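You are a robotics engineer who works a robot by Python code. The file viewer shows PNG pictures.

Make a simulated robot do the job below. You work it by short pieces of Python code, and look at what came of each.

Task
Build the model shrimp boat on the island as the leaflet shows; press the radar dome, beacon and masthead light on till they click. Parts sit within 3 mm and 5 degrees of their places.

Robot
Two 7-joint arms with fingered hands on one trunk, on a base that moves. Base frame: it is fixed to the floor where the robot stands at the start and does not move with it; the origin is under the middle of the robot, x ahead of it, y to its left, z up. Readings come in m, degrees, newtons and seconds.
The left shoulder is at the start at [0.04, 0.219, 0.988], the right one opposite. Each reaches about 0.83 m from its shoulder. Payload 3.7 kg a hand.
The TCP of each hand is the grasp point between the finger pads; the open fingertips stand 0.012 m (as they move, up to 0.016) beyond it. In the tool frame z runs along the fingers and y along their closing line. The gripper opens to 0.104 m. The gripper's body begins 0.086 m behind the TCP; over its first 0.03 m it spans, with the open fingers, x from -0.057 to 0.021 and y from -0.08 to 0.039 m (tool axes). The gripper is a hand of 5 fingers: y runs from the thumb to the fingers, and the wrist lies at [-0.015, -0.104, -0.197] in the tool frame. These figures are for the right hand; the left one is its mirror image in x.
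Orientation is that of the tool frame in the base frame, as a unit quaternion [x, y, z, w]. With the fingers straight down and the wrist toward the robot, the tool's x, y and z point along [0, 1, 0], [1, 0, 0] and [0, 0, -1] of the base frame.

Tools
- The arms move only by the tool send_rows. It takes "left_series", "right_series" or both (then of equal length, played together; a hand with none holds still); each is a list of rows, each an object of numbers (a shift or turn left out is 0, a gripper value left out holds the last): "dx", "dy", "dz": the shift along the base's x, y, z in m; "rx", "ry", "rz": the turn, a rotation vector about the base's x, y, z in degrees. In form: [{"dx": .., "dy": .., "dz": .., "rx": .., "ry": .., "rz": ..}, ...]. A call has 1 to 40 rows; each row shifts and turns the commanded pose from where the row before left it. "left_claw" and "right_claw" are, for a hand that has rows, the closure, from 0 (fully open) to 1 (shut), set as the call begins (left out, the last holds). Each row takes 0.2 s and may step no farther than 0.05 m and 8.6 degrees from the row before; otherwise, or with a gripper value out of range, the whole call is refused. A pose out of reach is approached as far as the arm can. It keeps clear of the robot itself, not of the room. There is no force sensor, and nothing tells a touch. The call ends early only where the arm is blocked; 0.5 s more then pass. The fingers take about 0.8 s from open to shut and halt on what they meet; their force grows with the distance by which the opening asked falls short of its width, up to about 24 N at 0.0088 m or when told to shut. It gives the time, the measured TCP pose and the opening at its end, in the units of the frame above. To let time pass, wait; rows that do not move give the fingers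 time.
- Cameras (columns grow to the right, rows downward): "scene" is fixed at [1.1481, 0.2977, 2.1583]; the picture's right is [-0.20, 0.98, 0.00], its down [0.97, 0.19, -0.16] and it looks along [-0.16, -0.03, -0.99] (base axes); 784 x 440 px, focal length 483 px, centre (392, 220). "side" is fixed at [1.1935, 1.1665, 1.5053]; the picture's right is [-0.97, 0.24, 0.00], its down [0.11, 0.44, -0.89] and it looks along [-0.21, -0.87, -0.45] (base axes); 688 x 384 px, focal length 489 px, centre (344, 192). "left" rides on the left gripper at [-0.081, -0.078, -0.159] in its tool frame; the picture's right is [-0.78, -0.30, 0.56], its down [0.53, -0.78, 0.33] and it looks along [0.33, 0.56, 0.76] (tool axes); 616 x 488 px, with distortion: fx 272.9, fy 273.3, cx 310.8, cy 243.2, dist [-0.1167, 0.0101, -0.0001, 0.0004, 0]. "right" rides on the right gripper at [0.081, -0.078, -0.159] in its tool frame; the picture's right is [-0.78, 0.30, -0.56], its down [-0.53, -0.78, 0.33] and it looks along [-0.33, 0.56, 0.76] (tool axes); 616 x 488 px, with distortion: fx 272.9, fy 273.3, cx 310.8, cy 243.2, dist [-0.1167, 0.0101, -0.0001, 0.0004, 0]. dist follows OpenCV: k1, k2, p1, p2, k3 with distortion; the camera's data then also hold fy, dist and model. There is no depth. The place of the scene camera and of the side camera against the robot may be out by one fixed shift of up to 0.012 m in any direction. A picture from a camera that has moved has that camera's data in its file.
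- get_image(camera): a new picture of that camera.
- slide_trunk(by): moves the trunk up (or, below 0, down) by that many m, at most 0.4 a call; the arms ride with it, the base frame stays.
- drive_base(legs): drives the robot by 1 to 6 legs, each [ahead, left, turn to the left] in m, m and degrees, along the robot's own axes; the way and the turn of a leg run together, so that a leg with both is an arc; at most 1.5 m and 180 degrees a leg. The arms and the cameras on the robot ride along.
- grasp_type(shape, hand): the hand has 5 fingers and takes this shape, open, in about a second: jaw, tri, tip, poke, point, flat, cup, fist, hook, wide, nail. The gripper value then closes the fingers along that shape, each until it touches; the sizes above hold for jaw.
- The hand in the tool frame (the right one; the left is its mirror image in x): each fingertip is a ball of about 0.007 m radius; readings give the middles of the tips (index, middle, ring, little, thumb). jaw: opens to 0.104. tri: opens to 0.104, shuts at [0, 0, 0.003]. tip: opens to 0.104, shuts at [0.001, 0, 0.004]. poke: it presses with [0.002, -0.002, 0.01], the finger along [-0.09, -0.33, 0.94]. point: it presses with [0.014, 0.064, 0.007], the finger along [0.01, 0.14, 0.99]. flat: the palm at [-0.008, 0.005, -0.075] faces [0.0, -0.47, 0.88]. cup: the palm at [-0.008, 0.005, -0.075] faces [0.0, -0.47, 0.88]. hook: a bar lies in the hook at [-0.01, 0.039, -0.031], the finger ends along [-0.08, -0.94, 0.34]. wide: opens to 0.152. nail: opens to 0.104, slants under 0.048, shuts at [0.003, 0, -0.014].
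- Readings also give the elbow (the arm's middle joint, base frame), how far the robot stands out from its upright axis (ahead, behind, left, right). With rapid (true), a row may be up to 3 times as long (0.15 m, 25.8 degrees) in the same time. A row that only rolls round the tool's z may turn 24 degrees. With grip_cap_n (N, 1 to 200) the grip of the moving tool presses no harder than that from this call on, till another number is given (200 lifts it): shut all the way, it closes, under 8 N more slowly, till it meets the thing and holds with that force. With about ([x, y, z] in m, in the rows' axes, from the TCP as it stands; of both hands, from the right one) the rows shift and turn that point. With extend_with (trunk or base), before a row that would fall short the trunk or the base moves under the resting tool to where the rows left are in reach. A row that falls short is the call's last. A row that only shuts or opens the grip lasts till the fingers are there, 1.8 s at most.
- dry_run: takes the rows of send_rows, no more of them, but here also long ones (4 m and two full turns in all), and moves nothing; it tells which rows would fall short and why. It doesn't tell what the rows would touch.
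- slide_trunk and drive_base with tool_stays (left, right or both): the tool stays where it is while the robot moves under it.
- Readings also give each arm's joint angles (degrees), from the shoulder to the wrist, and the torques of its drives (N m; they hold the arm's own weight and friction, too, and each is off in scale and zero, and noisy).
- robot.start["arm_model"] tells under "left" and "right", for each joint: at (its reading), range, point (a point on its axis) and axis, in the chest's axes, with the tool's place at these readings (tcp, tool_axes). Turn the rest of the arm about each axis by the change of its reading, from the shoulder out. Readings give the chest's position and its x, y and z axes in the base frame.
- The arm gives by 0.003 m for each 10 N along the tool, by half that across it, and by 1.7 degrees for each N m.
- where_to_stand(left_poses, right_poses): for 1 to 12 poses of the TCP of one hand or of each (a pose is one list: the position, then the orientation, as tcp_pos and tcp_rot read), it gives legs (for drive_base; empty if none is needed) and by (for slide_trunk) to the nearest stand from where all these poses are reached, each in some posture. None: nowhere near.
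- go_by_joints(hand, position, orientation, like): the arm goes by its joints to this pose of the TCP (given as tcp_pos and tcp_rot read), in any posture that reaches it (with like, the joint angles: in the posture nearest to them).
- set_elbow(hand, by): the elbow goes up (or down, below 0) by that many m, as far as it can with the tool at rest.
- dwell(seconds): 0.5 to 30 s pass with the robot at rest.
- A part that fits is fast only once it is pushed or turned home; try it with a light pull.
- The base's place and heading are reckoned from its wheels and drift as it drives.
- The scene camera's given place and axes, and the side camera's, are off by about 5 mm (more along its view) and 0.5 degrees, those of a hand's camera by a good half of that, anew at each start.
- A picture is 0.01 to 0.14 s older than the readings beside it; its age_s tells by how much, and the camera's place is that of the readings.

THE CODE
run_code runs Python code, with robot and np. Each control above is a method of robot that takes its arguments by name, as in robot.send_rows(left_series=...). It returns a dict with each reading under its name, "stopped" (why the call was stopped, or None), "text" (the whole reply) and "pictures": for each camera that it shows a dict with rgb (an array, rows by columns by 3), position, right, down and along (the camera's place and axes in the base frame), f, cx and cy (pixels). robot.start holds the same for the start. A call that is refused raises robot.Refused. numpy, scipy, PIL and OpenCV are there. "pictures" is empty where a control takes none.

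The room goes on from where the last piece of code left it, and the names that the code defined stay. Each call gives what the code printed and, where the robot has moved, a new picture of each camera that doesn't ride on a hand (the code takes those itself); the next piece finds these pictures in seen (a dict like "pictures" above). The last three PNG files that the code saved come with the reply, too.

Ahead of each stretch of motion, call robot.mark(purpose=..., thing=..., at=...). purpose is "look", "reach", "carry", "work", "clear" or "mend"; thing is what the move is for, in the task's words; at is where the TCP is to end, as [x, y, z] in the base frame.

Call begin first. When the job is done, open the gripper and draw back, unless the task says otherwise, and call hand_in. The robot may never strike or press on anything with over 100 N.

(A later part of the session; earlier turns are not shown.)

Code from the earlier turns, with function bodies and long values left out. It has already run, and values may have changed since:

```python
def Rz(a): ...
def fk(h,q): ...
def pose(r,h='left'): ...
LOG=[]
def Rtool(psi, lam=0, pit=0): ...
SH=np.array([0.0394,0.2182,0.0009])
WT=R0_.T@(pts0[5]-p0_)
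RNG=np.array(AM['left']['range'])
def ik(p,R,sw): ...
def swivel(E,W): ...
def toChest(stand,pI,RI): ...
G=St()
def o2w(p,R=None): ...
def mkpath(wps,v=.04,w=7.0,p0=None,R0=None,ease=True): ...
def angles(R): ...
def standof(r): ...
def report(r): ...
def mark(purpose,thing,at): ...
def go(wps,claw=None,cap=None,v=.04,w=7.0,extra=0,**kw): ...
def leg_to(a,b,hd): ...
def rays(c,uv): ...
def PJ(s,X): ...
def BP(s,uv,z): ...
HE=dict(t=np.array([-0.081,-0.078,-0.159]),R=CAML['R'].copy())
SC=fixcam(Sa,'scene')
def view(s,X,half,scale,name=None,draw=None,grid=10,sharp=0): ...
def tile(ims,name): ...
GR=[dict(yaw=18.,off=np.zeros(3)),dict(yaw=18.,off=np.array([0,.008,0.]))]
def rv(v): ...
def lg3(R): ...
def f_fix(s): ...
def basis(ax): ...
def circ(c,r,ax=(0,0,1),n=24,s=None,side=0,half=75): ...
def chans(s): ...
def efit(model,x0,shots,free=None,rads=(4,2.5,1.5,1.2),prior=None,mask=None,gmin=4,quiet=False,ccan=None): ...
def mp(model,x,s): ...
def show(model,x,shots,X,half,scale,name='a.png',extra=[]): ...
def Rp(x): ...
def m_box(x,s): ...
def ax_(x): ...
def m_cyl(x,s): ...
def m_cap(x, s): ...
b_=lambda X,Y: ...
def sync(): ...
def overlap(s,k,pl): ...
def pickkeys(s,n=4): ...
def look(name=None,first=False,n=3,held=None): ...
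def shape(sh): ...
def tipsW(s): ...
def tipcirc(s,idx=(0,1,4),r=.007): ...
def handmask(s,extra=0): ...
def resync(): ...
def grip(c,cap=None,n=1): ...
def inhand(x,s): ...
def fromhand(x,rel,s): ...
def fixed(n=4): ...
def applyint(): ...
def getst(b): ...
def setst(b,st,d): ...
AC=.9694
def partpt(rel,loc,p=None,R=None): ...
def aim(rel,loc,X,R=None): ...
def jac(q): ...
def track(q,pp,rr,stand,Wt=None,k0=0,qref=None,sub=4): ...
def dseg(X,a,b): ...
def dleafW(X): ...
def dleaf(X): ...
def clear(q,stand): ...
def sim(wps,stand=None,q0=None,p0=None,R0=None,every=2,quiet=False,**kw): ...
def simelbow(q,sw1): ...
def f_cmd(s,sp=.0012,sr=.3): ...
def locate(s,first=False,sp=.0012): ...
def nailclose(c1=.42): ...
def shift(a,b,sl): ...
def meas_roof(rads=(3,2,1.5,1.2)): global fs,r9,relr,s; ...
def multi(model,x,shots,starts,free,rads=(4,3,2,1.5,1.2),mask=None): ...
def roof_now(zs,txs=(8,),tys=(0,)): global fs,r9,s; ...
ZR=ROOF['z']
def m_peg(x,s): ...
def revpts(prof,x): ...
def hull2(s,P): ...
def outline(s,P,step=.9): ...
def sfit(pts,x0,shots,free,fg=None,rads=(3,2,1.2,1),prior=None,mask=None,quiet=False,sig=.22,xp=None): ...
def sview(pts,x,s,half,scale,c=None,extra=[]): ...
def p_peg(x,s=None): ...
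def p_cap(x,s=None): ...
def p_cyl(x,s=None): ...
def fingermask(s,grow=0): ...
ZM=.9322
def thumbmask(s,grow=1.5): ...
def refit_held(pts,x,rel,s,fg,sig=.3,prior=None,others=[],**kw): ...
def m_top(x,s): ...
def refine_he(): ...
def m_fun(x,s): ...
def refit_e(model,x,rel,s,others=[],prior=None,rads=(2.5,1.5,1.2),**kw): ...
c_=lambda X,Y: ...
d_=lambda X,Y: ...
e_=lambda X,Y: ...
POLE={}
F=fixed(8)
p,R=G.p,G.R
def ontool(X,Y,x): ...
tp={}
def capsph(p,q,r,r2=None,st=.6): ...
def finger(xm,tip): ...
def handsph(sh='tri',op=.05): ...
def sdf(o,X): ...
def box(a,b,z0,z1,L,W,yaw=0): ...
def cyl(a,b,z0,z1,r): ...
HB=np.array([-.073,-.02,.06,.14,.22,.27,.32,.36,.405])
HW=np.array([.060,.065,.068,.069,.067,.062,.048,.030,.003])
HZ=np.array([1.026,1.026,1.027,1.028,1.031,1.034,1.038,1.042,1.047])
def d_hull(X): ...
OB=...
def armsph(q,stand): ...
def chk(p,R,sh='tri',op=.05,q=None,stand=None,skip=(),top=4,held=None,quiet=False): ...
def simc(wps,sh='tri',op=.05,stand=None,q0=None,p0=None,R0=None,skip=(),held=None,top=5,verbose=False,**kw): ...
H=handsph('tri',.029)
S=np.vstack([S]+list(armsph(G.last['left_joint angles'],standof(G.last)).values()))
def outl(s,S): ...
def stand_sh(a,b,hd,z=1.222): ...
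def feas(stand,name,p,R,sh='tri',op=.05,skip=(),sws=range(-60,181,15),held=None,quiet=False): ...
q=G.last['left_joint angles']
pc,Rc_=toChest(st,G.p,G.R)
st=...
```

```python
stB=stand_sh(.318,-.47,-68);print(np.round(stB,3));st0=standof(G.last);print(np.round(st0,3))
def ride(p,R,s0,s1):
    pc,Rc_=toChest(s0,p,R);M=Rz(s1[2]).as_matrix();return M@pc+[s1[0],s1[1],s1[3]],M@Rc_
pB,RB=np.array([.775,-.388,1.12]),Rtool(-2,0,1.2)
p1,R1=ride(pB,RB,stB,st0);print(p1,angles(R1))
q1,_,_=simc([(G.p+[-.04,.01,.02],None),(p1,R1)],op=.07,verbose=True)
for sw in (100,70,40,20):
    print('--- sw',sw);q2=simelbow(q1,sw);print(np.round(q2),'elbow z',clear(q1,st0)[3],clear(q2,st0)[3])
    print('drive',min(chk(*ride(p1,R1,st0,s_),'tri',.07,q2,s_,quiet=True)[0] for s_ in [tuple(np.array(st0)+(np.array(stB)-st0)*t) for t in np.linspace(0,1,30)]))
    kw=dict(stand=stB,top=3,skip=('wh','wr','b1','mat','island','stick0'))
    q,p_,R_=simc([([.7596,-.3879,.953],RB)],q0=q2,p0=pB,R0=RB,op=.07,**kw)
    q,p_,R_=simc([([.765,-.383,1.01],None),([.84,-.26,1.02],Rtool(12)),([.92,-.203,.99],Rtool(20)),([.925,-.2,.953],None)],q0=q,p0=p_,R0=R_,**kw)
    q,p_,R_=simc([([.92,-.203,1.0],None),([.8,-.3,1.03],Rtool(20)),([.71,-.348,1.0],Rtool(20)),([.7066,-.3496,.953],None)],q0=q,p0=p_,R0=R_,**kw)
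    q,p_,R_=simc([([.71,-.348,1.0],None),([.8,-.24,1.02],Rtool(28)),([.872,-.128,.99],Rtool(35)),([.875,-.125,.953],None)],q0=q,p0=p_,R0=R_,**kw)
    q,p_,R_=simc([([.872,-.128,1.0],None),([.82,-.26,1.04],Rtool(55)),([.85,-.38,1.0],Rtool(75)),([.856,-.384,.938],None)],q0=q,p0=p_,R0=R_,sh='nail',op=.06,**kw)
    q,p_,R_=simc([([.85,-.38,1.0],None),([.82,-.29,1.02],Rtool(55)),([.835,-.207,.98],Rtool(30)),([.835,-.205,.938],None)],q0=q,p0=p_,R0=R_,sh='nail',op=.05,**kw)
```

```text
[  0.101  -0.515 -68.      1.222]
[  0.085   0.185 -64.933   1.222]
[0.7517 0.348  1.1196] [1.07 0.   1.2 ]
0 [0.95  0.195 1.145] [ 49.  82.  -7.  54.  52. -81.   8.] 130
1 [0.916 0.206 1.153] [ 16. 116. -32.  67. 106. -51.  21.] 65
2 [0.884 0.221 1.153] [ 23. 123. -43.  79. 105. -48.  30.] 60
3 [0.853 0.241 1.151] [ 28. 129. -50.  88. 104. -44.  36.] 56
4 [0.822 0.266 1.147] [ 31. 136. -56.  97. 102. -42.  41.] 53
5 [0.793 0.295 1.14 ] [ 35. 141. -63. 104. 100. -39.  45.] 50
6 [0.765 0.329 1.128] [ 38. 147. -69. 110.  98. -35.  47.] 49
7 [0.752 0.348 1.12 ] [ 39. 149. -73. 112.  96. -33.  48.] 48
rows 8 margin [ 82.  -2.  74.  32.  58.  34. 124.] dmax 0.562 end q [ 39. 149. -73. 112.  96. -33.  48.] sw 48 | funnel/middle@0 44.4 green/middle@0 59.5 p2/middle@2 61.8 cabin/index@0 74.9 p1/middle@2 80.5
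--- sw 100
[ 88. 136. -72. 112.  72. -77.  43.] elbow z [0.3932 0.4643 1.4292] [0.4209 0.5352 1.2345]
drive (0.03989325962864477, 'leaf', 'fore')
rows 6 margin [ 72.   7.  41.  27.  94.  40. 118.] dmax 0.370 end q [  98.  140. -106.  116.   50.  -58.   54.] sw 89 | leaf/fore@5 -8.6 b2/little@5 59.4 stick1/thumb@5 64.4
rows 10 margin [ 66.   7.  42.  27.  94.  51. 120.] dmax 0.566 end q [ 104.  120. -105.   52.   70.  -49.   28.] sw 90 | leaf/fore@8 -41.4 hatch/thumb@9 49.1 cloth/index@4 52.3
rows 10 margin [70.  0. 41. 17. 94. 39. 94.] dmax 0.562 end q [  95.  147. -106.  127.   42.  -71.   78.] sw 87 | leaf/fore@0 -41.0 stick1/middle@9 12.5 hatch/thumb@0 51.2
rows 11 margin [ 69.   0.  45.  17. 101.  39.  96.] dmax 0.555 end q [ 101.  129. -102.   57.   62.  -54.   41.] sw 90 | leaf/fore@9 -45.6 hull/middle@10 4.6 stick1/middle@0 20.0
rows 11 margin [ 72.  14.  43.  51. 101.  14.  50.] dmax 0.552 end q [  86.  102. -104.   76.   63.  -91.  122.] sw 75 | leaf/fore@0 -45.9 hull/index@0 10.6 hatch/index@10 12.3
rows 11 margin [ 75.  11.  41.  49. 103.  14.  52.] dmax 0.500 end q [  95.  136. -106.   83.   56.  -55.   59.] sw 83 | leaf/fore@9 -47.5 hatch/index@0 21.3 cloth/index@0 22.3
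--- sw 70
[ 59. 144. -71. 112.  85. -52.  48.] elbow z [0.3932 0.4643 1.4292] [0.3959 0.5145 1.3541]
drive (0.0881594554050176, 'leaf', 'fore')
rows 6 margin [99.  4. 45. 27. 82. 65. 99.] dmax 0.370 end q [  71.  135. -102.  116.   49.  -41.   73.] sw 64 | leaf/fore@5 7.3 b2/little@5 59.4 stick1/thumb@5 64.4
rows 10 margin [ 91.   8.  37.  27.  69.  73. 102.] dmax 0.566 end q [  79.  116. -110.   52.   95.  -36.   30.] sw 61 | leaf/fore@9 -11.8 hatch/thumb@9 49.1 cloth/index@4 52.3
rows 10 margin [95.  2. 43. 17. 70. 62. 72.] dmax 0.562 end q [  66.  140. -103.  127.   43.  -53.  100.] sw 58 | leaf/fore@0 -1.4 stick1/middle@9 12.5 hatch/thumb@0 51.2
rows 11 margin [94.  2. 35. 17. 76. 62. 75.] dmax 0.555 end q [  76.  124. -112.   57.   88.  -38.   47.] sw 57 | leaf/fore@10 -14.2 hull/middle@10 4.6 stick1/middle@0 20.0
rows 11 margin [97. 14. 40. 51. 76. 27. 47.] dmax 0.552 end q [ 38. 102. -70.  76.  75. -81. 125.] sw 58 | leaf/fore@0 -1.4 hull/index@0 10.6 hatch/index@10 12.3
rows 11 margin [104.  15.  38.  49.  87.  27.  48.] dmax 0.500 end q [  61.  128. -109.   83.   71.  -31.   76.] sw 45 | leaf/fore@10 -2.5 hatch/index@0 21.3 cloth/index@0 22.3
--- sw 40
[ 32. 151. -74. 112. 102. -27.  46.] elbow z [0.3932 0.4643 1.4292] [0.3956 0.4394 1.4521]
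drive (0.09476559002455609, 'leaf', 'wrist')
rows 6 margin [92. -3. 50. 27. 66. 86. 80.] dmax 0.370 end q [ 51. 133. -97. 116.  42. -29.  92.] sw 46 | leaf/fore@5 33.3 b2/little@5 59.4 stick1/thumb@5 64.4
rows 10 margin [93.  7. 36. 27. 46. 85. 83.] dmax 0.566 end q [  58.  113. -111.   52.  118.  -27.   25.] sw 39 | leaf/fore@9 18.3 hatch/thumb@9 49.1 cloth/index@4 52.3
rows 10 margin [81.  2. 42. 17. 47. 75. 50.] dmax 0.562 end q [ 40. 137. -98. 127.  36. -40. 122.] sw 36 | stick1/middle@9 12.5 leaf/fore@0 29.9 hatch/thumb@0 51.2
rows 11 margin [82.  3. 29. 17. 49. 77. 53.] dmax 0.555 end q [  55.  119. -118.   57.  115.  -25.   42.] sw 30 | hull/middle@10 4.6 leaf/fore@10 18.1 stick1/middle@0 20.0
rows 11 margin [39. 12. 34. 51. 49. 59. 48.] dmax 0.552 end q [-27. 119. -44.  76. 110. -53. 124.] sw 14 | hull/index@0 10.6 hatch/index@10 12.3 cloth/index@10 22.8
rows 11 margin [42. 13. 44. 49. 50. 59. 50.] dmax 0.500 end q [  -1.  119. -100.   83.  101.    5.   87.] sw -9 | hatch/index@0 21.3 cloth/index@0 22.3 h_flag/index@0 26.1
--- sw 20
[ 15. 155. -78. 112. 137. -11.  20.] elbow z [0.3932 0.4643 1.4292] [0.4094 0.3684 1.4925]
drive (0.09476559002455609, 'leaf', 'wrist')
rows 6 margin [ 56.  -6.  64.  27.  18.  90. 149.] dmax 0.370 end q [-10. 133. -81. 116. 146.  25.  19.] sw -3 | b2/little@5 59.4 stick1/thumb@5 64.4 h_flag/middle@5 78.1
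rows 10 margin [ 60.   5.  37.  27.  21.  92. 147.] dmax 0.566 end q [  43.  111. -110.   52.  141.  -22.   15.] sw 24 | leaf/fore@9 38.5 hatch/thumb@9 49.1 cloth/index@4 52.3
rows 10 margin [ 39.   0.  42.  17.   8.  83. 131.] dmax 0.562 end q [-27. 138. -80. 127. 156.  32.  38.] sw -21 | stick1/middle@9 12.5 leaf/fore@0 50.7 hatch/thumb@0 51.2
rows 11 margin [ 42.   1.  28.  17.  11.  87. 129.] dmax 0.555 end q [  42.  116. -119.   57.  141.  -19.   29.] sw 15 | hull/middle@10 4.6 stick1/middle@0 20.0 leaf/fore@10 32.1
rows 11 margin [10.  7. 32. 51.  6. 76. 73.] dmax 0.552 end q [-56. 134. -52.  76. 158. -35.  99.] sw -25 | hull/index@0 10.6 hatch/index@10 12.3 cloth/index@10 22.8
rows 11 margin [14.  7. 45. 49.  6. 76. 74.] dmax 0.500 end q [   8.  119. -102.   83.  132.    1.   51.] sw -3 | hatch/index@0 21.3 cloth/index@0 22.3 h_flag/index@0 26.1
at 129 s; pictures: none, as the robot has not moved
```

```python
print(G.last['stands out'],G.last['right_tcp_pos'],o2w(G.last['right_tcp_pos']),o2w(G.last['right_elbow']),G.last['trunk travel left (down, up)'])
def quick(seq,stand,q,p_,R_):
    mm=np.full(7,999.);cl=9;dm=0;sws=[]
    for wps in seq:
        rows,pp,rr=mkpath(wps,p0=p_,R0=R_);Qs=track(q,pp,rr,stand,sub=3);q,p_,R_=Qs[-1],pp[-1],rr[-1]
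        mm=np.minimum(mm,np.minimum(Qs-RNG[:,0],RNG[:,1]-Qs).min(0))
        for k in Qs:
            A_=np.vstack(list(armsph(k,stand).values()));cl=min(cl,(dleafW(A_[:,:3])-A_[:,3]).min());dm=max(dm,np.linalg.norm(fk('left',k)[2][5]-SH))
        pts=fk('left',q)[2];sws.append(round(swivel(pts[3],pts[5])))
    return mm,cl,dm,sws
WHT=np.array([.92,-.205]);B1T=np.array([.862,-.135]);WRT=np.array([.832,-.212])
seq=[[([.7596,-.3879,.953],RB)],
 [([.765,-.383,1.01],None),([.84,-.27,1.02],Rtool(12)),([*WHT-[.005,.003],.99],Rtool(20)),([*WHT,.953],None)],
 [([*WHT-[.005,.003],1.0],None),([.8,-.3,1.03],Rtool(20)),([.71,-.348,1.0],Rtool(20)),([.7066,-.3496,.953],None)],
 [([.71,-.348,1.0],None),([.79,-.25,1.02],Rtool(28)),([*B1T-.003,.99],Rtool(35)),([*B1T,.953],None)],
 [([*B1T-.003,1.0],None),([.82,-.26,1.04],Rtool(55)),([.85,-.38,1.0],Rtool(75)),([.856,-.384,.938],None)],
 [([.85,-.38,1.0],None),([.82,-.29,1.02],Rtool(55)),([*WRT-[0,.002],.98],Rtool(35)),([*WRT,.938],None)]]
for hd in (-60,-50,-40):
  for bs in (-.46,-.51):
    o=Rz(hd).as_matrix()@SH;st=(.105,bs-o[1],hd,1.222)
    for sw in (50,25,0):
        pc,Rc_=toChest(st,pB,RB);sols=[x for x in ik(pc,Rc_,sw)[0] if -23<x[1][1]<160 and x[1][5]<=0 and x[1][0]>-66 and abs(x[1][2])<147]
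        for m,q in sols:
            mm,cl,dm,sws=quick(seq,st,q,pB,RB);print(hd,bs,sw,np.round(q),'| margin',np.round(mm),'leaf %.0f dmax %.3f'%(cl*1e3,dm),sws)
```

```text
[0.501, 0.298, 0.858, 0.496] [0.2588, -0.1796, 1.2547] [ 0.1952 -0.2464  1.2547] [-0.2097 -0.1988  1.3727] [-0.459, 0.012]
-60 -0.46 50 [ 36. 143. -64. 112.  94. -36.  50.] | margin [38.  5. 45. 17. 54. 43. 45.] leaf 15 dmax 0.559 [49, 42, 41, 31, 39, 20]
-60 -0.46 25 [ 14. 151. -67. 112. 121. -15.  35.] | margin [18. -6. 47. 17. 17. 65. 54.] leaf 30 dmax 0.559 [-13, 31, -34, 20, -1, -16]
-60 -0.46 0 [ 173.   22.  107.  112. -129.  -13.  -63.] | margin [-36.  44.  37.  17.  16.  63. 100.] leaf 53 dmax 0.559 [34, -21, 28, -27, -79, -5]
-60 -0.46 0 [  -7.  158.  -73.  112. -129.  -13.  -63.] | margin [-26. -12.  58.  17.  16.  63. 100.] leaf 53 dmax 0.559 [34, -21, 28, -27, -79, -5]
-60 -0.51 50 [ 39. 145. -71. 108. 102. -33.  37.] | margin [41.  3. 35. 21. 42. 55. 50.] leaf 2 dmax 0.582 [49, 45, 41, 35, 26, 14]
-60 -0.51 25 [ 17. 151. -75. 108. 142. -14.   9.] | margin [ 6. -2. 35. 21.  0. 79. 80.] leaf 22 dmax 0.582 [6, 26, -13, 16, -28, -1]
-60 -0.51 0 [ 176.   25.   99.  108. -127.  -18.  -71.] | margin [-48.  50.  40.  21.  18.  67.  88.] leaf 56 dmax 0.582 [37, -22, 33, -32, -76, -10]
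-60 -0.51 0 [  -4.  155.  -81.  108. -127.  -18.  -71.] | margin [-24.  -6.  49.  21.  18.  67.  88.] leaf 56 dmax 0.582 [37, -22, 33, -32, -76, -10]
-50 -0.46 50 [ 27. 135. -51. 108.  96. -36.  48.] | margin [15. 13. 68. 20. 60. 43. 49.] leaf -9 dmax 0.574 [48, 54, 41, 36, 32, 30]
-50 -0.46 25 [  7. 147. -54. 108. 125. -16.  32.] | margin [  6. -10.  75.  20.  18.  67.  63.] leaf 8 dmax 0.574 [-11, 41, -31, 22, -9, -4]
-50 -0.46 0 [ 168.   23.  119.  108. -134.  -14.  -57.] | margin [-16.  36.  18.  20.  15.  61. 106.] leaf 55 dmax 0.574 [31, -24, 25, -29, -80, -13]
-50 -0.46 0 [ -12.  157.  -61.  108. -134.  -14.  -57.] | margin [-27. -20.  67.  20.  15.  61. 106.] leaf 55 dmax 0.574 [31, -24, 25, -29, -80, -13]
-50 -0.51 50 [ 31. 137. -59. 104. 104. -33.  35.] | margin [22. 11. 56. 24. 46. 46. 53.] leaf -9 dmax 0.596 [46, 55, 40, 38, 34, 28]
-50 -0.51 25 [ 10. 146. -62. 104. 144. -16.   7.] | margin [-0. -1. 68. 24. -2. 76. 82.] leaf 10 dmax 0.596 [8, 43, -12, 18, -28, 2]
-50 -0.51 0 [ 170.   26.  111.  104. -131.  -19.  -66.] | margin [-29.  42.  14.  24.  18.  65.  93.] leaf 49 dmax 0.596 [34, -27, 29, -32, -79, -16]
-50 -0.51 0 [ -10.  154.  -69.  104. -131.  -19.  -66.] | margin [-26. -14.  68.  24.  18.  65.  93.] leaf 49 dmax 0.596 [34, -27, 29, -32, -79, -16]
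-40 -0.46 50 [ 13. 129. -34. 103.  98. -36.  45.] | margin [-5. 18. 92. 25. 40. 39. 54.] leaf -33 dmax 0.594 [50, 42, 49, 63, 38, 53]
-40 -0.46 25 [177.  36. 140. 103. 129. -18.  27.] | margin [ -4.  42. -42.  25.  20.  64.  68.] leaf 1 dmax 0.594 [-6, 30, -30, 30, -10, 4]
-40 -0.46 25 [ -3. 144. -40. 103. 129. -18.  27.] | margin [ -1. -14.  92.  25.  20.  64.  68.] leaf 1 dmax 0.594 [-6, 30, -30, 30, -10, 4]
-40 -0.46 0 [ 162.   22.  131.  103. -141.  -15.  -50.] | margin [  5.  30.   5.  25.  13.  60. 112.] leaf 42 dmax 0.594 [26, -29, 19, -32, -78, -20]
-40 -0.46 0 [ -18.  158.  -49.  103. -141.  -15.  -50.] | margin [-27. -26.  69.  25.  13.  60. 112.] leaf 42 dmax 0.594 [26, -29, 19, -32, -78, -20]
-40 -0.51 50 [ 18. 130. -43.  99. 106. -34.  32.] | margin [ -90.  -10.   83. -102.  -10.   13.   97.] leaf 3 dmax 0.611 [45, 46, -168, -168, -171, -172]
-40 -0.51 25 [  0. 143. -48.  99. 146. -17.   6.] | margin [-25.  -5.  88.   7.  -2.  61.  64.] leaf -23 dmax 0.611 [10, 47, -22, 43, 4, 25]
-40 -0.51 0 [ 164.   26.  124.   99. -136.  -19.  -59.] | margin [  -4.   30.  -28. -102.    5.   14.   82.] leaf -43 dmax 0.611 [29, -30, 49, 103, 120, 65]
-40 -0.51 0 [ -16.  154.  -56.   99. -136.  -19.  -59.] | margin [-126.   -5.   88. -102.   -2.   13.   82.] leaf -44 dmax 0.611 [29, -22, 44, 113, 128, 107]
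at 129 s; pictures: none, as the robot has not moved
```

```python
for hd in (-80,-68,-58):
  for bs in (-.42,-.47):
    o=Rz(hd).as_matrix()@SH;st=(.10,bs-o[1],hd,1.222)
    for sw in (-30,-50,-70):
        pc,Rc_=toChest(st,pB,RB);sols=[x for x in ik(pc,Rc_,sw)[0] if x[0]>0 and x[1][5]<=0]
        for m,q in sols:
            mm,cl,dm,sws=quick(seq,st,q,pB,RB);print(hd,bs,sw,np.round(q),'| margin',np.round(mm),'leaf %.0f dmax %.3f'%(cl*1e3,dm),sws)
```

```text
-80 -0.42 -30 [153.  22.  84. 115. -92. -34. -82.] | margin [-31.  47.  41.  13.  39.  61.  48.] leaf 57 dmax 0.536 [-34, -39, -44, -39, -79, 4]
-80 -0.42 -50 [136.  24.  79. 115. -83. -51. -81.] | margin [32. 49. 42. 13. 44. 59. 60.] leaf 66 dmax 0.536 [-48, -51, -54, -55, -84, -46]
-80 -0.42 -70 [118.  28.  75. 115. -75. -68. -77.] | margin [53. 52. 41. 13. 51. 48. 73.] leaf 66 dmax 0.536 [-64, -64, -68, -67, -92, -64]
-80 -0.47 -30 [157.  27.  76. 113. -93. -39. -87.] | margin [-39.  51.  39.  16.  38.  67.  43.] leaf 58 dmax 0.556 [-30, -47, -39, -49, -74, 2]
-80 -0.47 -50 [139.  31.  72. 113. -83. -56. -86.] | margin [23. 55. 41. 16. 43. 61. 54.] leaf 66 dmax 0.556 [-44, -57, -50, -63, -79, -45]
-80 -0.47 -70 [121.  36.  71. 113. -74. -73. -83.] | margin [50. 60. 43. 16. 51. 44. 66.] leaf 66 dmax 0.556 [-60, -65, -64, -69, -87, -61]
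-80 -0.47 -70 [ -59.  144. -109.  113.  -74.  -73.  -83.] | margin [-32.   4.  40.  16.  51.  44.  66.] leaf 66 dmax 0.556 [-60, -65, -64, -69, -87, -61]
-68 -0.42 -30 [150.  17.  95. 114. -93. -34. -81.] | margin [-8. 41. 35. 14. 42. 59. 50.] leaf 60 dmax 0.541 [-35, -36, -46, -33, -83, 0]
-68 -0.42 -50 [133.  16.  88. 114. -83. -51. -80.] | margin [38. 40. 36. 14. 47. 56. 63.] leaf 66 dmax 0.541 [-50, -50, -57, -50, -88, -49]
-68 -0.42 -70 [116.  18.  81. 114. -75. -68. -77.] | margin [55. 41. 39. 14. 54. 48. 76.] leaf 66 dmax 0.541 [-68, -67, -72, -67, -96, -70]
-68 -0.47 -30 [152.  22.  88. 112. -93. -38. -86.] | margin [ 1. 47. 42. 17. 42. 64. 44.] leaf 66 dmax 0.560 [-30, -37, -40, -39, -80, -15]
-68 -0.47 -50 [135.  23.  82. 112. -83. -55. -86.] | margin [36. 47. 41. 17. 48. 60. 57.] leaf 66 dmax 0.560 [-46, -50, -53, -52, -86, -46]
-68 -0.47 -70 [117.  26.  78. 112. -74. -72. -82.] | margin [54. 50. 41. 17. 55. 44. 69.] leaf 66 dmax 0.560 [-65, -64, -68, -65, -94, -66]
-58 -0.42 -30 [147.  13. 104. 112. -94. -33. -79.] | margin [22. 37. 28. 16. 43. 57. 52.] leaf 66 dmax 0.551 [-36, -39, -47, -34, -85, -25]
-58 -0.42 -50 [131.  10.  95. 112. -84. -51. -79.] | margin [40. 34. 32. 16. 48. 54. 66.] leaf 66 dmax 0.551 [-52, -55, -58, -52, -90, -53]
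-58 -0.42 -70 [115.  10.  86. 112. -75. -67. -75.] | margin [57. 33. 38. 16. 55. 48. 79.] leaf 66 dmax 0.551 [-70, -73, -74, -71, -98, -74]
-58 -0.47 -30 [148.  18.  98. 109. -94. -38. -84.] | margin [19. 43. 33. 19. 44. 61. 47.] leaf 63 dmax 0.570 [-30, -40, -42, -37, -83, -19]
-58 -0.47 -50 [132.  17.  90. 109. -84. -55. -84.] | margin [39. 41. 35. 19. 50. 58. 60.] leaf 66 dmax 0.570 [-49, -54, -55, -52, -89, -51]
-58 -0.47 -70 [115.  18.  83. 109. -75. -71. -80.] | margin [56. 41. 38. 19. 57. 45. 73.] leaf 66 dmax 0.570 [-68, -71, -71, -69, -97, -72]
at 129 s; pictures: none, as the robot has not moved
```

```python
stB=(.10,-.44-(Rz(-70).as_matrix()@SH)[1],-70,1.222);print(stB)
pB,RB=np.array([.77,-.388,1.13]),Rtool(-2,0,1.2)
p1,R1=ride(pB,RB,stB,st0)
def qfor(stand,p,R,sw):
    pc,Rc_=toChest(stand,p,R);return max([x for x in ik(pc,Rc_,sw)[0] if x[1][5]<=0],key=lambda x:x[0])[1]
def fkW(q,stand):
    p,R,_,_=fk('left',q);M=Rz(stand[2]).as_matrix();return M@p+[stand[0],stand[1],stand[3]],M@R
def jpath(q0,q1,stand,sh='tri',op=.03,n=12,**kw):
    for t in np.linspace(0,1,n+1):
        q=np.array(q0)+t*(np.array(q1)-q0);p_,R_=fkW(q,stand);print('%.2f'%t,np.round(p_,3),angles(R_),np.round(clear(q,stand)[3],2),end=' ');chk(p_,R_,sh,op,q,stand,top=2,**kw)
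qT=qfor(st0,p1,R1,-55);print(p1,np.round(qT))
jpath(G.last['left_joint angles'],qT,st0)
```

```text
(0.1, np.float64(-0.47760490601469613), -70, 1.222)
[0.7448 0.3333 1.1296] [130.  20.  81. 114. -83. -58. -81.]
0.00 [0.963 0.194 1.136] [-15.13  -0.08   1.43] [0.61 0.31 1.2 ] funnel/middle 36.4 green/middle 53.6
0.08 [0.978 0.164 1.204] [-21.29   3.34  13.75] [0.61 0.29 1.2 ] leaf/upper 54.1 funnel/thumb 99.4
0.17 [0.984 0.157 1.28 ] [-24.62   7.77  25.92] [0.62 0.27 1.2 ] leaf/upper 32.5 funnel/thumb 170.9
0.25 [0.981 0.174 1.353] [-24.88  11.98  37.1 ] [0.62 0.24 1.21] leaf/upper 11.6 door1/upper 204.1
0.33 [0.969 0.214 1.411] [-21.28  14.22  46.43] [0.62 0.21 1.22] leaf/upper -4.9 door1/upper 212.6
0.42 [0.951 0.27  1.446] [-12.83  12.63  52.85] [0.61 0.19 1.23] leaf/upper -9.3 door1/upper 227.6
0.50 [0.929 0.332 1.451] [-0.24  7.04 55.06] [0.61 0.17 1.25] leaf/upper 3.2 door1/upper 247.4
0.58 [0.906 0.386 1.426] [12.2   0.82 52.31] [0.6  0.15 1.27] leaf/upper 23.9 island/upper 253.1
0.67 [0.881 0.423 1.376] [20.06 -2.48 45.29] [0.59 0.13 1.3 ] leaf/upper 48.1 island/upper 254.2
0.75 [0.855 0.435 1.311] [22.39 -2.74 35.42] [0.57 0.11 1.33] leaf/upper 75.3 island/upper 254.2
0.83 [0.825 0.42  1.242] [19.96 -1.55 24.05] [0.55 0.1  1.36] leaf/upper 103.1 hull/index 225.5
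0.92 [0.789 0.383 1.179] [13.43 -0.34 12.3 ] [0.53 0.1  1.39] leaf/upper 131.6 hull/index 187.3
1.00 [0.745 0.333 1.13 ] [ 3.05 -0.06  1.23] [0.51 0.09 1.41] leaf/cam 129.7 beacon/thumb 164.5
at 129 s; pictures: none, as the robot has not moved
```

```python
q0=G.last['left_joint angles'];print(clear(q0,st0))
for sw in (60,30,10,2):
    q2=simelbow(q0,sw);print('sw',sw,np.round(q2),np.round(clear(q2,st0)[3],3))
    for tgt in ([.86,.16,1.15],[.80,.2,1.14],[.80,.12,1.14]):
        q3,p3,R3=simc([(G.p+[-.04,0,.02],None),(tgt,Rtool(-5,0,1.2))],q0=q2,op=.07,top=2)
        pb,Rb=ride(p3,R3,st0,stB)
        mm,cl,dm,sws=quick([[([.765,-.39,1.04],RB)]]+seq,stB,q3,pb,Rb);print('    ',np.round(pb,3),np.round(mm),'leaf %.0f dmax %.3f'%(cl*1e3,dm),sws)
```

```text
(array([0.0725, 0.0967, 0.2793, 0.2765]), np.float64(136.13756304535175), np.float64(0.5722325477497853), array([0.6085, 0.3138, 1.203 ]))
sw 60 [ 171.   68. -194.   49.  116.  -50.    9.] [0.584 0.333 1.331]
rows 4 margin [-18.  71. -69.  52.  50.  65. 122.] dmax 0.562 end q [ 184.   48. -216.   86.  107.  -42.   50.] sw 42 | funnel/middle@0 44.8 green/middle@0 60.5
     [ 0.869 -0.571  1.15 ] [ -54.   52. -146.   15.   18.   51.   40.] leaf 35 dmax 0.547 [33, 43, -31, -40, 24, 26, 11]
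rows 6 margin [-25.  62. -81.  41.  50.  65. 116.] dmax 0.564 end q [ 195.   39. -228.  103.  103.  -34.   56.] sw 38 | funnel/middle@0 44.6 green/middle@0 59.9
     [ 0.813 -0.526  1.14 ] [ -55.   53. -146.   15.   17.   61.   49.] leaf 34 dmax 0.547 [33, 43, 29, -37, 18, 7, -28]
rows 6 margin [-21.  62. -71.  43.  50.  65. 105.] dmax 0.562 end q [ 181.   39. -214.  101.  102.  -37.   67.] sw 34 | funnel/middle@0 44.6 green/middle@0 60.2
     [ 0.806 -0.605  1.14 ] [ -53.   58. -146.   15.   42.   61.   38.] leaf 36 dmax 0.547 [31, 42, -29, 33, 18, 7, -27]
sw 30 [ 161.   57. -212.   49.  152.  -40.   -3.] [0.576 0.294 1.37 ]
rows 4 margin [ -1.  55. -81.  52.  10.  76. 150.] dmax 0.562 end q [ 166.   32. -228.   86.  154.  -24.   22.] sw 10 | funnel/middle@0 44.8 green/middle@0 60.5
     [ 0.869 -0.571  1.15 ] [ -35.   53. -145.   15.  -12.   76.   82.] leaf 52 dmax 0.547 [4, -4, 14, -19, 2, -35, -13]
rows 6 margin [ -5.  49. -90.  41.  11.  75. 151.] dmax 0.564 end q [ 174.   26. -237.  103.  153.  -15.   21.] sw 9 | funnel/middle@0 44.6 green/middle@0 59.9
     [ 0.813 -0.526  1.14 ] [ -35.   49. -145.   15.  -14.   76.   83.] leaf 52 dmax 0.547 [4, -3, 13, -18, 2, -36, -13]
rows 6 margin [ -2.  44. -82.  43.   7.  76. 143.] dmax 0.562 end q [ 163.   21. -227.  101.  157.  -16.   29.] sw 1 | funnel/middle@0 44.6 green/middle@0 60.2
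     [ 0.806 -0.605  1.14 ] [ -36.   44. -145.   15.  -11.   76.   81.] leaf 52 dmax 0.547 [4, -4, 14, -20, 3, -34, -13]
sw 10 [ 152.   51. -224.   49.  180.  -38.  -16.] [0.573 0.259 1.383]
rows 4 margin [  9.  50. -87.  52. -20.  78. 157.] dmax 0.562 end q [ 158.   27. -234.   86.  184.  -22.   -1.] sw -3 | funnel/middle@0 44.8 green/middle@0 60.5
     [ 0.869 -0.571  1.15 ] [ -23.   50. -144.   15.  -45.   73.  102.] leaf 56 dmax 0.547 [9, 10, 2, -2, -6, -56, -10]
rows 6 margin [  2.  45. -93.  41. -19.  78. 157.] dmax 0.564 end q [ 168.   22. -240.  103.  183.  -13.   -5.] sw 1 | funnel/middle@0 44.6 green/middle@0 59.9
     [ 0.813 -0.526  1.14 ] [ -23.   46. -144.   15.  -45.   73.  103.] leaf 56 dmax 0.547 [10, 10, 2, -2, -6, -56, -10]
rows 6 margin [  7.  40. -87.  43. -23.  78. 157.] dmax 0.562 end q [ 158.   17. -232.  101.  187.  -15.    3.] sw -8 | funnel/middle@0 44.6 green/middle@0 60.2
     [ 0.806 -0.605  1.14 ] [ -24.   41. -144.   15.  -44.   73.  102.] leaf 56 dmax 0.547 [9, 9, 3, -3, -5, -55, -10]
sw 2 [ 149.   49. -228.   49.  191.  -39.  -21.] [0.573 0.245 1.384]
rows 4 margin [ 12.  48. -90.  52. -32.  78. 151.] dmax 0.562 end q [ 155.   25. -237.   86.  196.  -22.  -10.] sw -8 | funnel/middle@0 44.8 green/middle@0 60.5
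     [ 0.869 -0.571  1.15 ] [ -20.   48. -143.   15.  -53.   71.  108.] leaf 58 dmax 0.547 [11, 14, -2, 4, -8, -62, -9]
rows 6 margin [  4.  44. -94.  41. -31.  77. 151.] dmax 0.564 end q [ 166.   21. -241.  103.  195.  -14.  -15.] sw -2 | funnel/middle@0 44.6 green/middle@0 59.9
     [ 0.813 -0.526  1.14 ] [ -20.   45. -143.   15.  -54.   71.  108.] leaf 58 dmax 0.547 [11, 15, -2, 4, -9, -63, -9]
rows 6 margin [ 10.  38. -89.  43. -35.  78. 151.] dmax 0.562 end q [ 156.   15. -233.  101.  199.  -16.   -7.] sw -11 | funnel/middle@0 44.6 green/middle@0 60.2
     [ 0.806 -0.605  1.14 ] [ -20.   39. -143.   15.  -53.   71.  107.] leaf 58 dmax 0.547 [11, 14, -1, 3, -8, -62, -9]
at 129 s; pictures: none, as the robot has not moved
```

```python
def wristd(sh,p,psi): return np.linalg.norm(np.array(p)+Rtool(psi)@WT-sh)
def mkseq(WHT,pw,B1T,pb,WRT,pr):
    u=lambda T,z,k=0:[T[0]-k*.9,T[1]-k*.4,z]
    return [[([.765,-.39,1.02],RB),([.7596,-.3879,.953],RB)],
     [([.765,-.383,1.0],None),([.85,-.29,1.015],Rtool(pw*.6)),(u(WHT,.985,.004),Rtool(pw)),(u(WHT,.953),None)],
     [(u(WHT,.995,.004),None),([.81,-.3,1.02],Rtool(45)),([.71,-.348,1.0],Rtool(55)),([.7066,-.3496,.953],None)],
     [([.71,-.348,1.0],None),([.81,-.25,1.02],Rtool((55+pb)/2)),(u(B1T,.985,.004),Rtool(pb)),(u(B1T,.953),None)],
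     [(u(B1T,.995,.004),None),([.84,-.27,1.04],Rtool(70)),([.85,-.38,1.0],Rtool(75)),([.856,-.384,.938],None)],
     [([.85,-.38,.99],None),([.83,-.29,1.01],Rtool((75+pr)/2)),(u(WRT,.975,.003),Rtool(pr)),(u(WRT,.938),None)]]
shM=np.array([1.48,-.15,1.222])
for cfg in [((.925,-.215),30,(.885,-.135),65,(.838,-.205),55)]:
  print('far d',wristd(shM,[*cfg[0],.953],cfg[1]+180),wristd(shM,[*cfg[2],.953],180),wristd(shM,[*cfg[4],.938],cfg[5]+180))
  for hd in (-72,-64):
   for bs in (-.44,-.48):
    st=(.102,bs-(Rz(hd).as_matrix()@SH)[1],hd,1.222)
    for tgt in ([.80,.27,1.13],[.80,.18,1.15]):
        rows,pp,rr=mkpath([(G.p+[-.04,.005,.02],None),(tgt,Rtool(3,0,1.2))]);Qs=track(q0,pp,rr,st0);q3=Qs[-1];pb_,Rb_=ride(pp[-1],rr[-1],st0,st)
        mm,cl,dm,sws=quick(mkseq(*cfg),st,q3,pb_,Rb_);print(hd,bs,tgt,np.round(q3),np.round(mm),'leaf %.0f dmax %.3f'%(cl*1e3,dm),sws)
```

```text
far d 0.4633626624462638 0.49575701513264403 0.5768072145960952
-72 -0.44 [0.8, 0.27, 1.13] [ 56. 127. -59. 104.  78. -65.  58.] [95.  7. 38. 19. 86. 21. 38.] leaf -5 dmax 0.555 [66, 60, 59, 57, 63, 52]
-72 -0.44 [0.8, 0.18, 1.15] [ 77. 105. -57. 103.  63. -92.  61.] [76.  7. 40. 19. 96. 11. 47.] leaf -39 dmax 0.555 [83, 81, 79, 79, 73, 75]
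-72 -0.48 [0.8, 0.27, 1.13] [ 56. 127. -59. 104.  78. -65.  58.] [88.  2. 35. 20. 84. 25. 44.] leaf -10 dmax 0.572 [69, 65, 59, 60, 60, 54]
-72 -0.48 [0.8, 0.18, 1.15] [ 77. 105. -57. 103.  63. -92.  61.] [70.  1. 41. 20. 95. 13. 51.] leaf -47 dmax 0.572 [88, 87, 82, 85, 75, 80]
-64 -0.44 [0.8, 0.27, 1.13] [ 56. 127. -59. 104.  78. -65.  58.] [103.  15.  45.  20.  83.  17.  39.] leaf -1 dmax 0.561 [63, 57, 60, 53, 71, 51]
-64 -0.44 [0.8, 0.18, 1.15] [ 77. 105. -57. 103.  63. -92.  61.] [84. 16. 40. 20. 94. 12. 46.] leaf -28 dmax 0.561 [77, 73, 74, 71, 74, 69]
-64 -0.48 [0.8, 0.27, 1.13] [ 56. 127. -59. 104.  78. -65.  58.] [97. 11. 38. 21. 78. 22. 44.] leaf -1 dmax 0.577 [65, 59, 58, 54, 66, 51]
-64 -0.48 [0.8, 0.18, 1.15] [ 77. 105. -57. 103.  63. -92.  61.] [77. 11. 37. 21. 92. 15. 51.] leaf -39 dmax 0.577 [81, 77, 76, 74, 73, 72]
at 129 s; pictures: none, as the robot has not moved
```

```python
cfg=((.925,-.215),30,(.885,-.135),65,(.838,-.205),55)
for hd in (-68,-62):
  for bs in (-.44,-.48):
    st=(.102,bs-(Rz(hd).as_matrix()@SH)[1],hd,1.222)
    for tgt in ([.80,.27,1.13],):
      for sw in (45,38,30):
        rows,pp,rr=mkpath([(G.p+[-.04,.005,.02],None),(tgt,Rtool(3,0,1.2))]);Qs=track(q0,pp,rr,st0);q3=simelbow(Qs[-1],sw);pb_,Rb_=ride(pp[-1],rr[-1],st0,st)
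        mm,cl,dm,sws=quick(mkseq(*cfg),st,q3,pb_,Rb_);print(hd,bs,sw,np.round(q3),np.round(mm),'leaf %.0f dmax %.3f'%(cl*1e3,dm),sws,'dz %.3f'%(clear(q3,st0)[3][2]-clear(Qs[-1],st0)[3][2]))
for tgt in ([.82,.33,1.13],[.82,.36,1.13],[.85,.34,1.13],[.80,.33,1.12]):
    q3,p3,R3=simc([(G.p+[-.03,.02,.02],None),(tgt,Rtool(3,0,1.2))],op=.07,top=2)
    st=(.102,-.46-(Rz(-65).as_matrix()@SH)[1],-65,1.222);pb_,Rb_=ride(p3,R3,st0,st)
    mm,cl,dm,sws=quick(mkseq(*cfg),st,q3,pb_,Rb_);print('   ',np.round(pb_,3),np.round(mm),'leaf %.0f dmax %.3f'%(cl*1e3,dm),sws)
```

```text
-68 -0.44 45 [ 27. 140. -58. 104.  95. -39.  60.] [64.  5. 45. 20. 60. 38. 25.] leaf 27 dmax 0.557 [47, 33, 30, 25, 46, 20] dz 0.105
-68 -0.44 38 [ 21. 143. -59. 104. 100. -34.  59.] [50.  2. 47. 20. 54. 46. 21.] leaf 33 dmax 0.557 [44, 29, 21, 18, 34, 13] dz 0.123
-68 -0.44 30 [ 14. 146. -60. 104. 107. -27.  56.] [37. -2. 49. 20. 46. 55. 14.] leaf 38 dmax 0.557 [41, 24, 7, 12, 18, 4] dz 0.140
-68 -0.48 45 [ 27. 140. -58. 104.  95. -39.  60.] [72.  3. 34. 20. 55. 43. 28.] leaf 30 dmax 0.574 [49, 37, 28, 25, 40, 19] dz 0.105
-68 -0.48 38 [ 21. 143. -59. 104. 100. -34.  59.] [59.  1. 35. 20. 49. 50. 24.] leaf 35 dmax 0.574 [47, 33, 20, 19, 32, 12] dz 0.123
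-68 -0.48 30 [ 14. 146. -60. 104. 107. -27.  56.] [46. -1. 36. 20. 41. 57. 17.] leaf 39 dmax 0.574 [44, 28, 9, 13, 20, 4] dz 0.140
-62 -0.44 45 [ 27. 140. -58. 104.  95. -39.  60.] [46.  7. 60. 21. 63. 35. 27.] leaf 28 dmax 0.563 [46, 37, 33, 29, 53, 24] dz 0.105
-62 -0.44 38 [ 21. 143. -59. 104. 100. -34.  59.] [34.  4. 63. 21. 56. 45. 23.] leaf 34 dmax 0.563 [43, 32, 22, 23, 33, 17] dz 0.123
-62 -0.44 30 [ 14. 146. -60. 104. 107. -27.  56.] [24. -1. 65. 21. 47. 56. 14.] leaf 40 dmax 0.563 [40, 27, 4, 15, 14, 5] dz 0.140
-62 -0.48 45 [ 27. 140. -58. 104.  95. -39.  60.] [62.  6. 49. 22. 56. 39. 30.] leaf 32 dmax 0.579 [48, 38, 30, 27, 49, 22] dz 0.105
-62 -0.48 38 [ 21. 143. -59. 104. 100. -34.  59.] [46.  4. 52. 22. 50. 47. 25.] leaf 37 dmax 0.579 [45, 34, 21, 22, 35, 16] dz 0.123
-62 -0.48 30 [ 14. 146. -60. 104. 107. -27.  56.] [35.  0. 54. 22. 44. 55. 19.] leaf 43 dmax 0.579 [42, 30, 10, 17, 21, 9] dz 0.140
rows 7 margin [109.  17.  82.  47.  81.  34. 126.] dmax 0.566 end q [ 61. 130. -65.  97.  82. -61.  46.] sw 78 | funnel/index@0 45.4 p2/middle@2 51.1
    [ 0.837 -0.372  1.13 ] [98. 12. 40. 20. 82. 19. 42.] leaf -3 dmax 0.568 [66, 60, 61, 56, 68, 53]
rows 7 margin [110.  14.  79.  49.  78.  34. 131.] dmax 0.565 end q [ 60. 133. -68.  95.  86. -57.  41.] sw 75 | funnel/index@0 45.4 p2/middle@2 50.2
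    [ 0.837 -0.342  1.13 ] [100.  11.  40.  20.  80.  20.  41.] leaf 0 dmax 0.568 [64, 58, 58, 53, 67, 50]
rows 6 margin [103.  19.  83.  51.  76.  34. 131.] dmax 0.565 end q [ 53. 128. -64.  88.  88. -55.  41.] sw 71 | funnel/index@0 45.5 p2/middle@2 49.2
    [ 0.867 -0.362  1.13 ] [105.  11.  41.  20.  77.  22.  39.] leaf 8 dmax 0.568 [60, 53, 53, 47, 65, 44]
rows 7 margin [ 91.  18.  77.  42.  90.  34. 126.] dmax 0.566 end q [ 79. 129. -70. 102.  73. -72.  46.] sw 92 | funnel/index@0 45.5 p2/middle@2 51.1
    [ 0.817 -0.372  1.12 ] [80. 12. 39. 20. 93. 13. 49.] leaf -33 dmax 0.568 [79, 75, 75, 73, 73, 70]
at 129 s; pictures: none, as the robot has not moved
```

```python
print(robot.start['stands out'])
tgt=np.array([.78,.29,1.13]);wps=[(G.p+[-.04,.005,.02],None),(tgt,Rtool(0,0,1.2))]
simc(wps,op=.07,top=3,verbose=True)
mark('clear','funnel',tgt)
r=go(wps,claw=.33)
print(clear(r['left_joint angles'],standof(r)))
```

```text
[0.581, 0.428, 0.453, 0.372]
0 [0.951 0.193 1.144] [ 51.  81.  -8.  54.  51. -81.   8.] 132
1 [0.919 0.198 1.153] [ 25. 107. -25.  66.  90. -61.  23.] 83
2 [0.887 0.209 1.153] [ 33. 114. -38.  78.  91. -59.  33.] 76
3 [0.856 0.226 1.151] [ 38. 121. -46.  88.  90. -56.  41.] 71
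4 [0.825 0.248 1.146] [ 42. 128. -52.  97.  89. -54.  47.] 67
5 [0.795 0.275 1.137] [ 45. 134. -59. 105.  88. -52.  53.] 64
6 [0.78 0.29 1.13] [ 47. 137. -62. 108.  87. -51.  55.] 63
rows 7 margin [ 91.  10.  85.  36.  73.  34. 117.] dmax 0.563 end q [ 47. 137. -62. 108.  87. -51.  55.] sw 63 | funnel/middle@0 44.5 green/middle@0 59.8 p2/middle@2 66.2
t 131.4 stop None tcp [0.779  0.2917 1.1309] [-0.12 -0.29  1.35] err [-1.   1.7  0.9] w 0.069 J [57.5, 134.4, -63.0, 108.9, 81.7, -59.1, 53.6] sw 74 d 0.388 leaf 0.167 stand [  0.085   0.185 -64.933   1.222]
(array([0.2094, 0.1665, 0.1622, 0.1314]), np.float64(73.82547583478902), np.float64(0.38761372769750213), array([0.4433, 0.4984, 1.3436]))
at 131 s; pictures: scene, side
```

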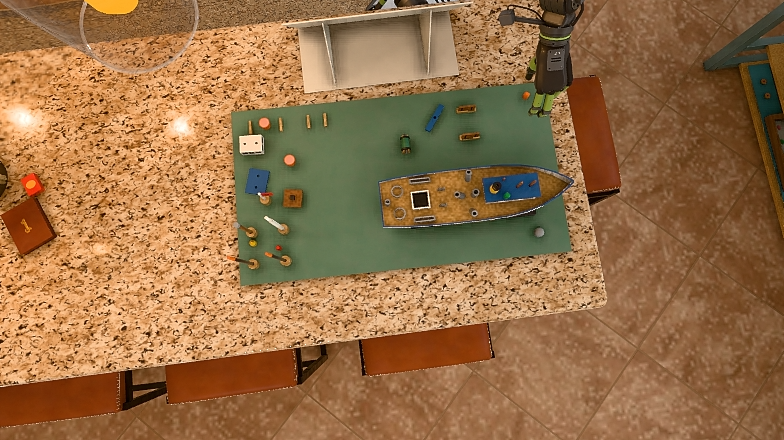

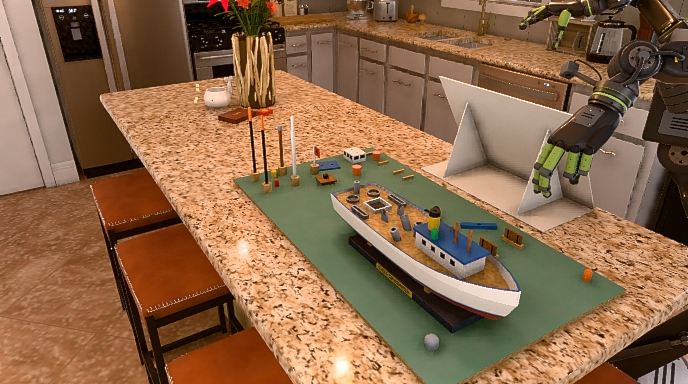

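```python
s=look('l.png')
q=G.last['left_joint angles'];st0=standof(G.last);q2=simelbow(q,48);dz=clear(q2,st0)[3][2]-clear(q,st0)[3][2];print(np.round(q2),dz)
mark('reach','wheelhouse',[.785,-.415,1.13])
r=robot.set_elbow(hand='left',by=float(round(dz,3)));LOG.append(r);G.last=r;report(r)
q=r['left_joint angles'];st0=standof(r)
stB=(.092,-.515,-65,st0[3])
print('drive',min(chk(*ride(G.p,G.R,st0,s_),'tri',.07,q,s_,quiet=True)[0] for s_ in [tuple(np.array(st0)+(np.array(stB)-st0)*t) for t in np.linspace(0,1,40)]),leg_to(*stB[:3]),r['stands out'])
mm,cl,dm,sws=quick(mkseq(*cfg),stB,q,*ride(G.p,G.R,st0,stB));print(np.round(mm),'leaf %.0f dmax %.3f'%(cl*1e3,dm),sws)
```

```text
shot 52 {'g': 208, 'd': 19} med 0.09 sd [0.15 0.18 0.1 ] TCP [0.7796 0.2916 1.1306] [-0.12 -0.17  1.41] vs cmd [-0.37  1.59  0.62] [-0.17 -0.21 -0.12]
[ 34. 144. -63. 109.  95. -38.  54.] 0.08819334704550585
t 132.6 stop None tcp [0.7814 0.2922 1.1314] [ 0.04 -0.11  1.21] err [1.7 0.6 0.8] w 0.069 J [33.8, 143.3, -63.1, 108.7, 95.2, -38.0, 54.2] sw 48 d 0.388 leaf 0.166 stand [  0.085   0.185 -64.932   1.222]
drive (0.10948743464468574, 'os1', 'middle') [0.6368889942206962, -0.29016279964894676, -0.06787464331959825] [0.5, 0.298, 0.745, 0.496]
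[68.  4. 47. 23. 58. 35. 31.] leaf 27 dmax 0.576 [48, 38, 33, 28, 54, 24]
at 133 s; pictures: scene, side, l.png
```

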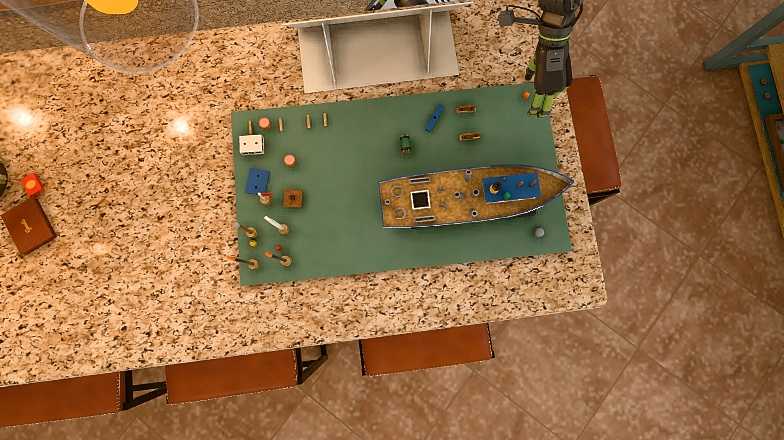

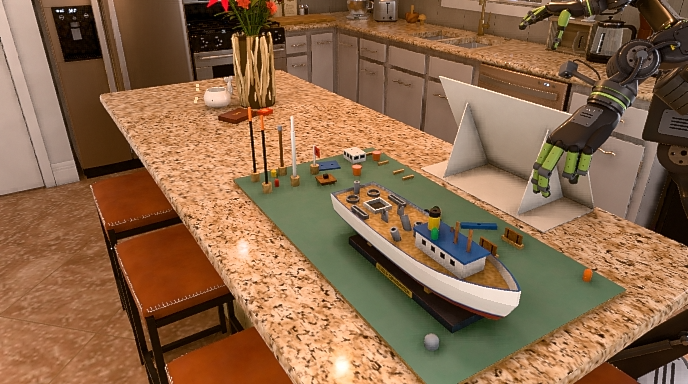

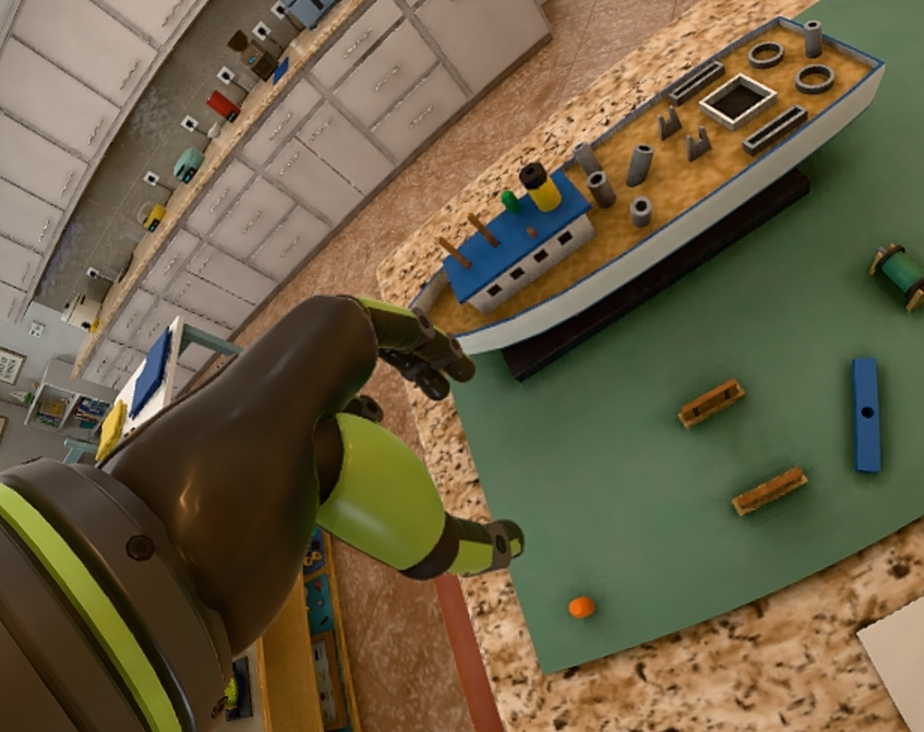

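```python
def drive(legs,**kw):
    r=robot.drive_base(legs=[[float(v) for v in l] for l in legs],**kw);LOG.append(r);print('drive t',r['time_s'],r['stopped'],r['text'][:300] if r['stopped'] else '')
    GR.append(dict(yaw=G.yaw,off=G.off.copy()));G.grp=len(GR)-1;G.last=r;G.p,G.R=o2w(*pose(r));report(r);return r
r=drive([leg_to(*stB[:3])])
s=look('l.png',first=True)
print(np.round(standof(G.last),4))
```

```text
drive t 136.7 None 
t 136.7 stop None tcp [ 0.7815 -0.3991  1.13  ] [-0.44 -0.26  1.19] err [0. 0. 0.] w 0.069 J [34.0, 143.3, -63.1, 108.7, 95.2, -38.1, 54.2] sw 49 d 0.388 leaf 0.153 stand [  0.088  -0.503 -65.332   1.222]
shot 53 {'g': 189, 'd': 0} med 0.10 sd [0.26 0.31 0.28] TCP [ 0.7828 -0.4144  1.1295] [-0.48 -0.24  1.29] vs cmd [  1.27 -15.31  -0.48] [ 0.02 -0.1  -0.03]
[  0.089   -0.5179 -65.3729   1.2223]
at 137 s; pictures: scene, side, l.png
```

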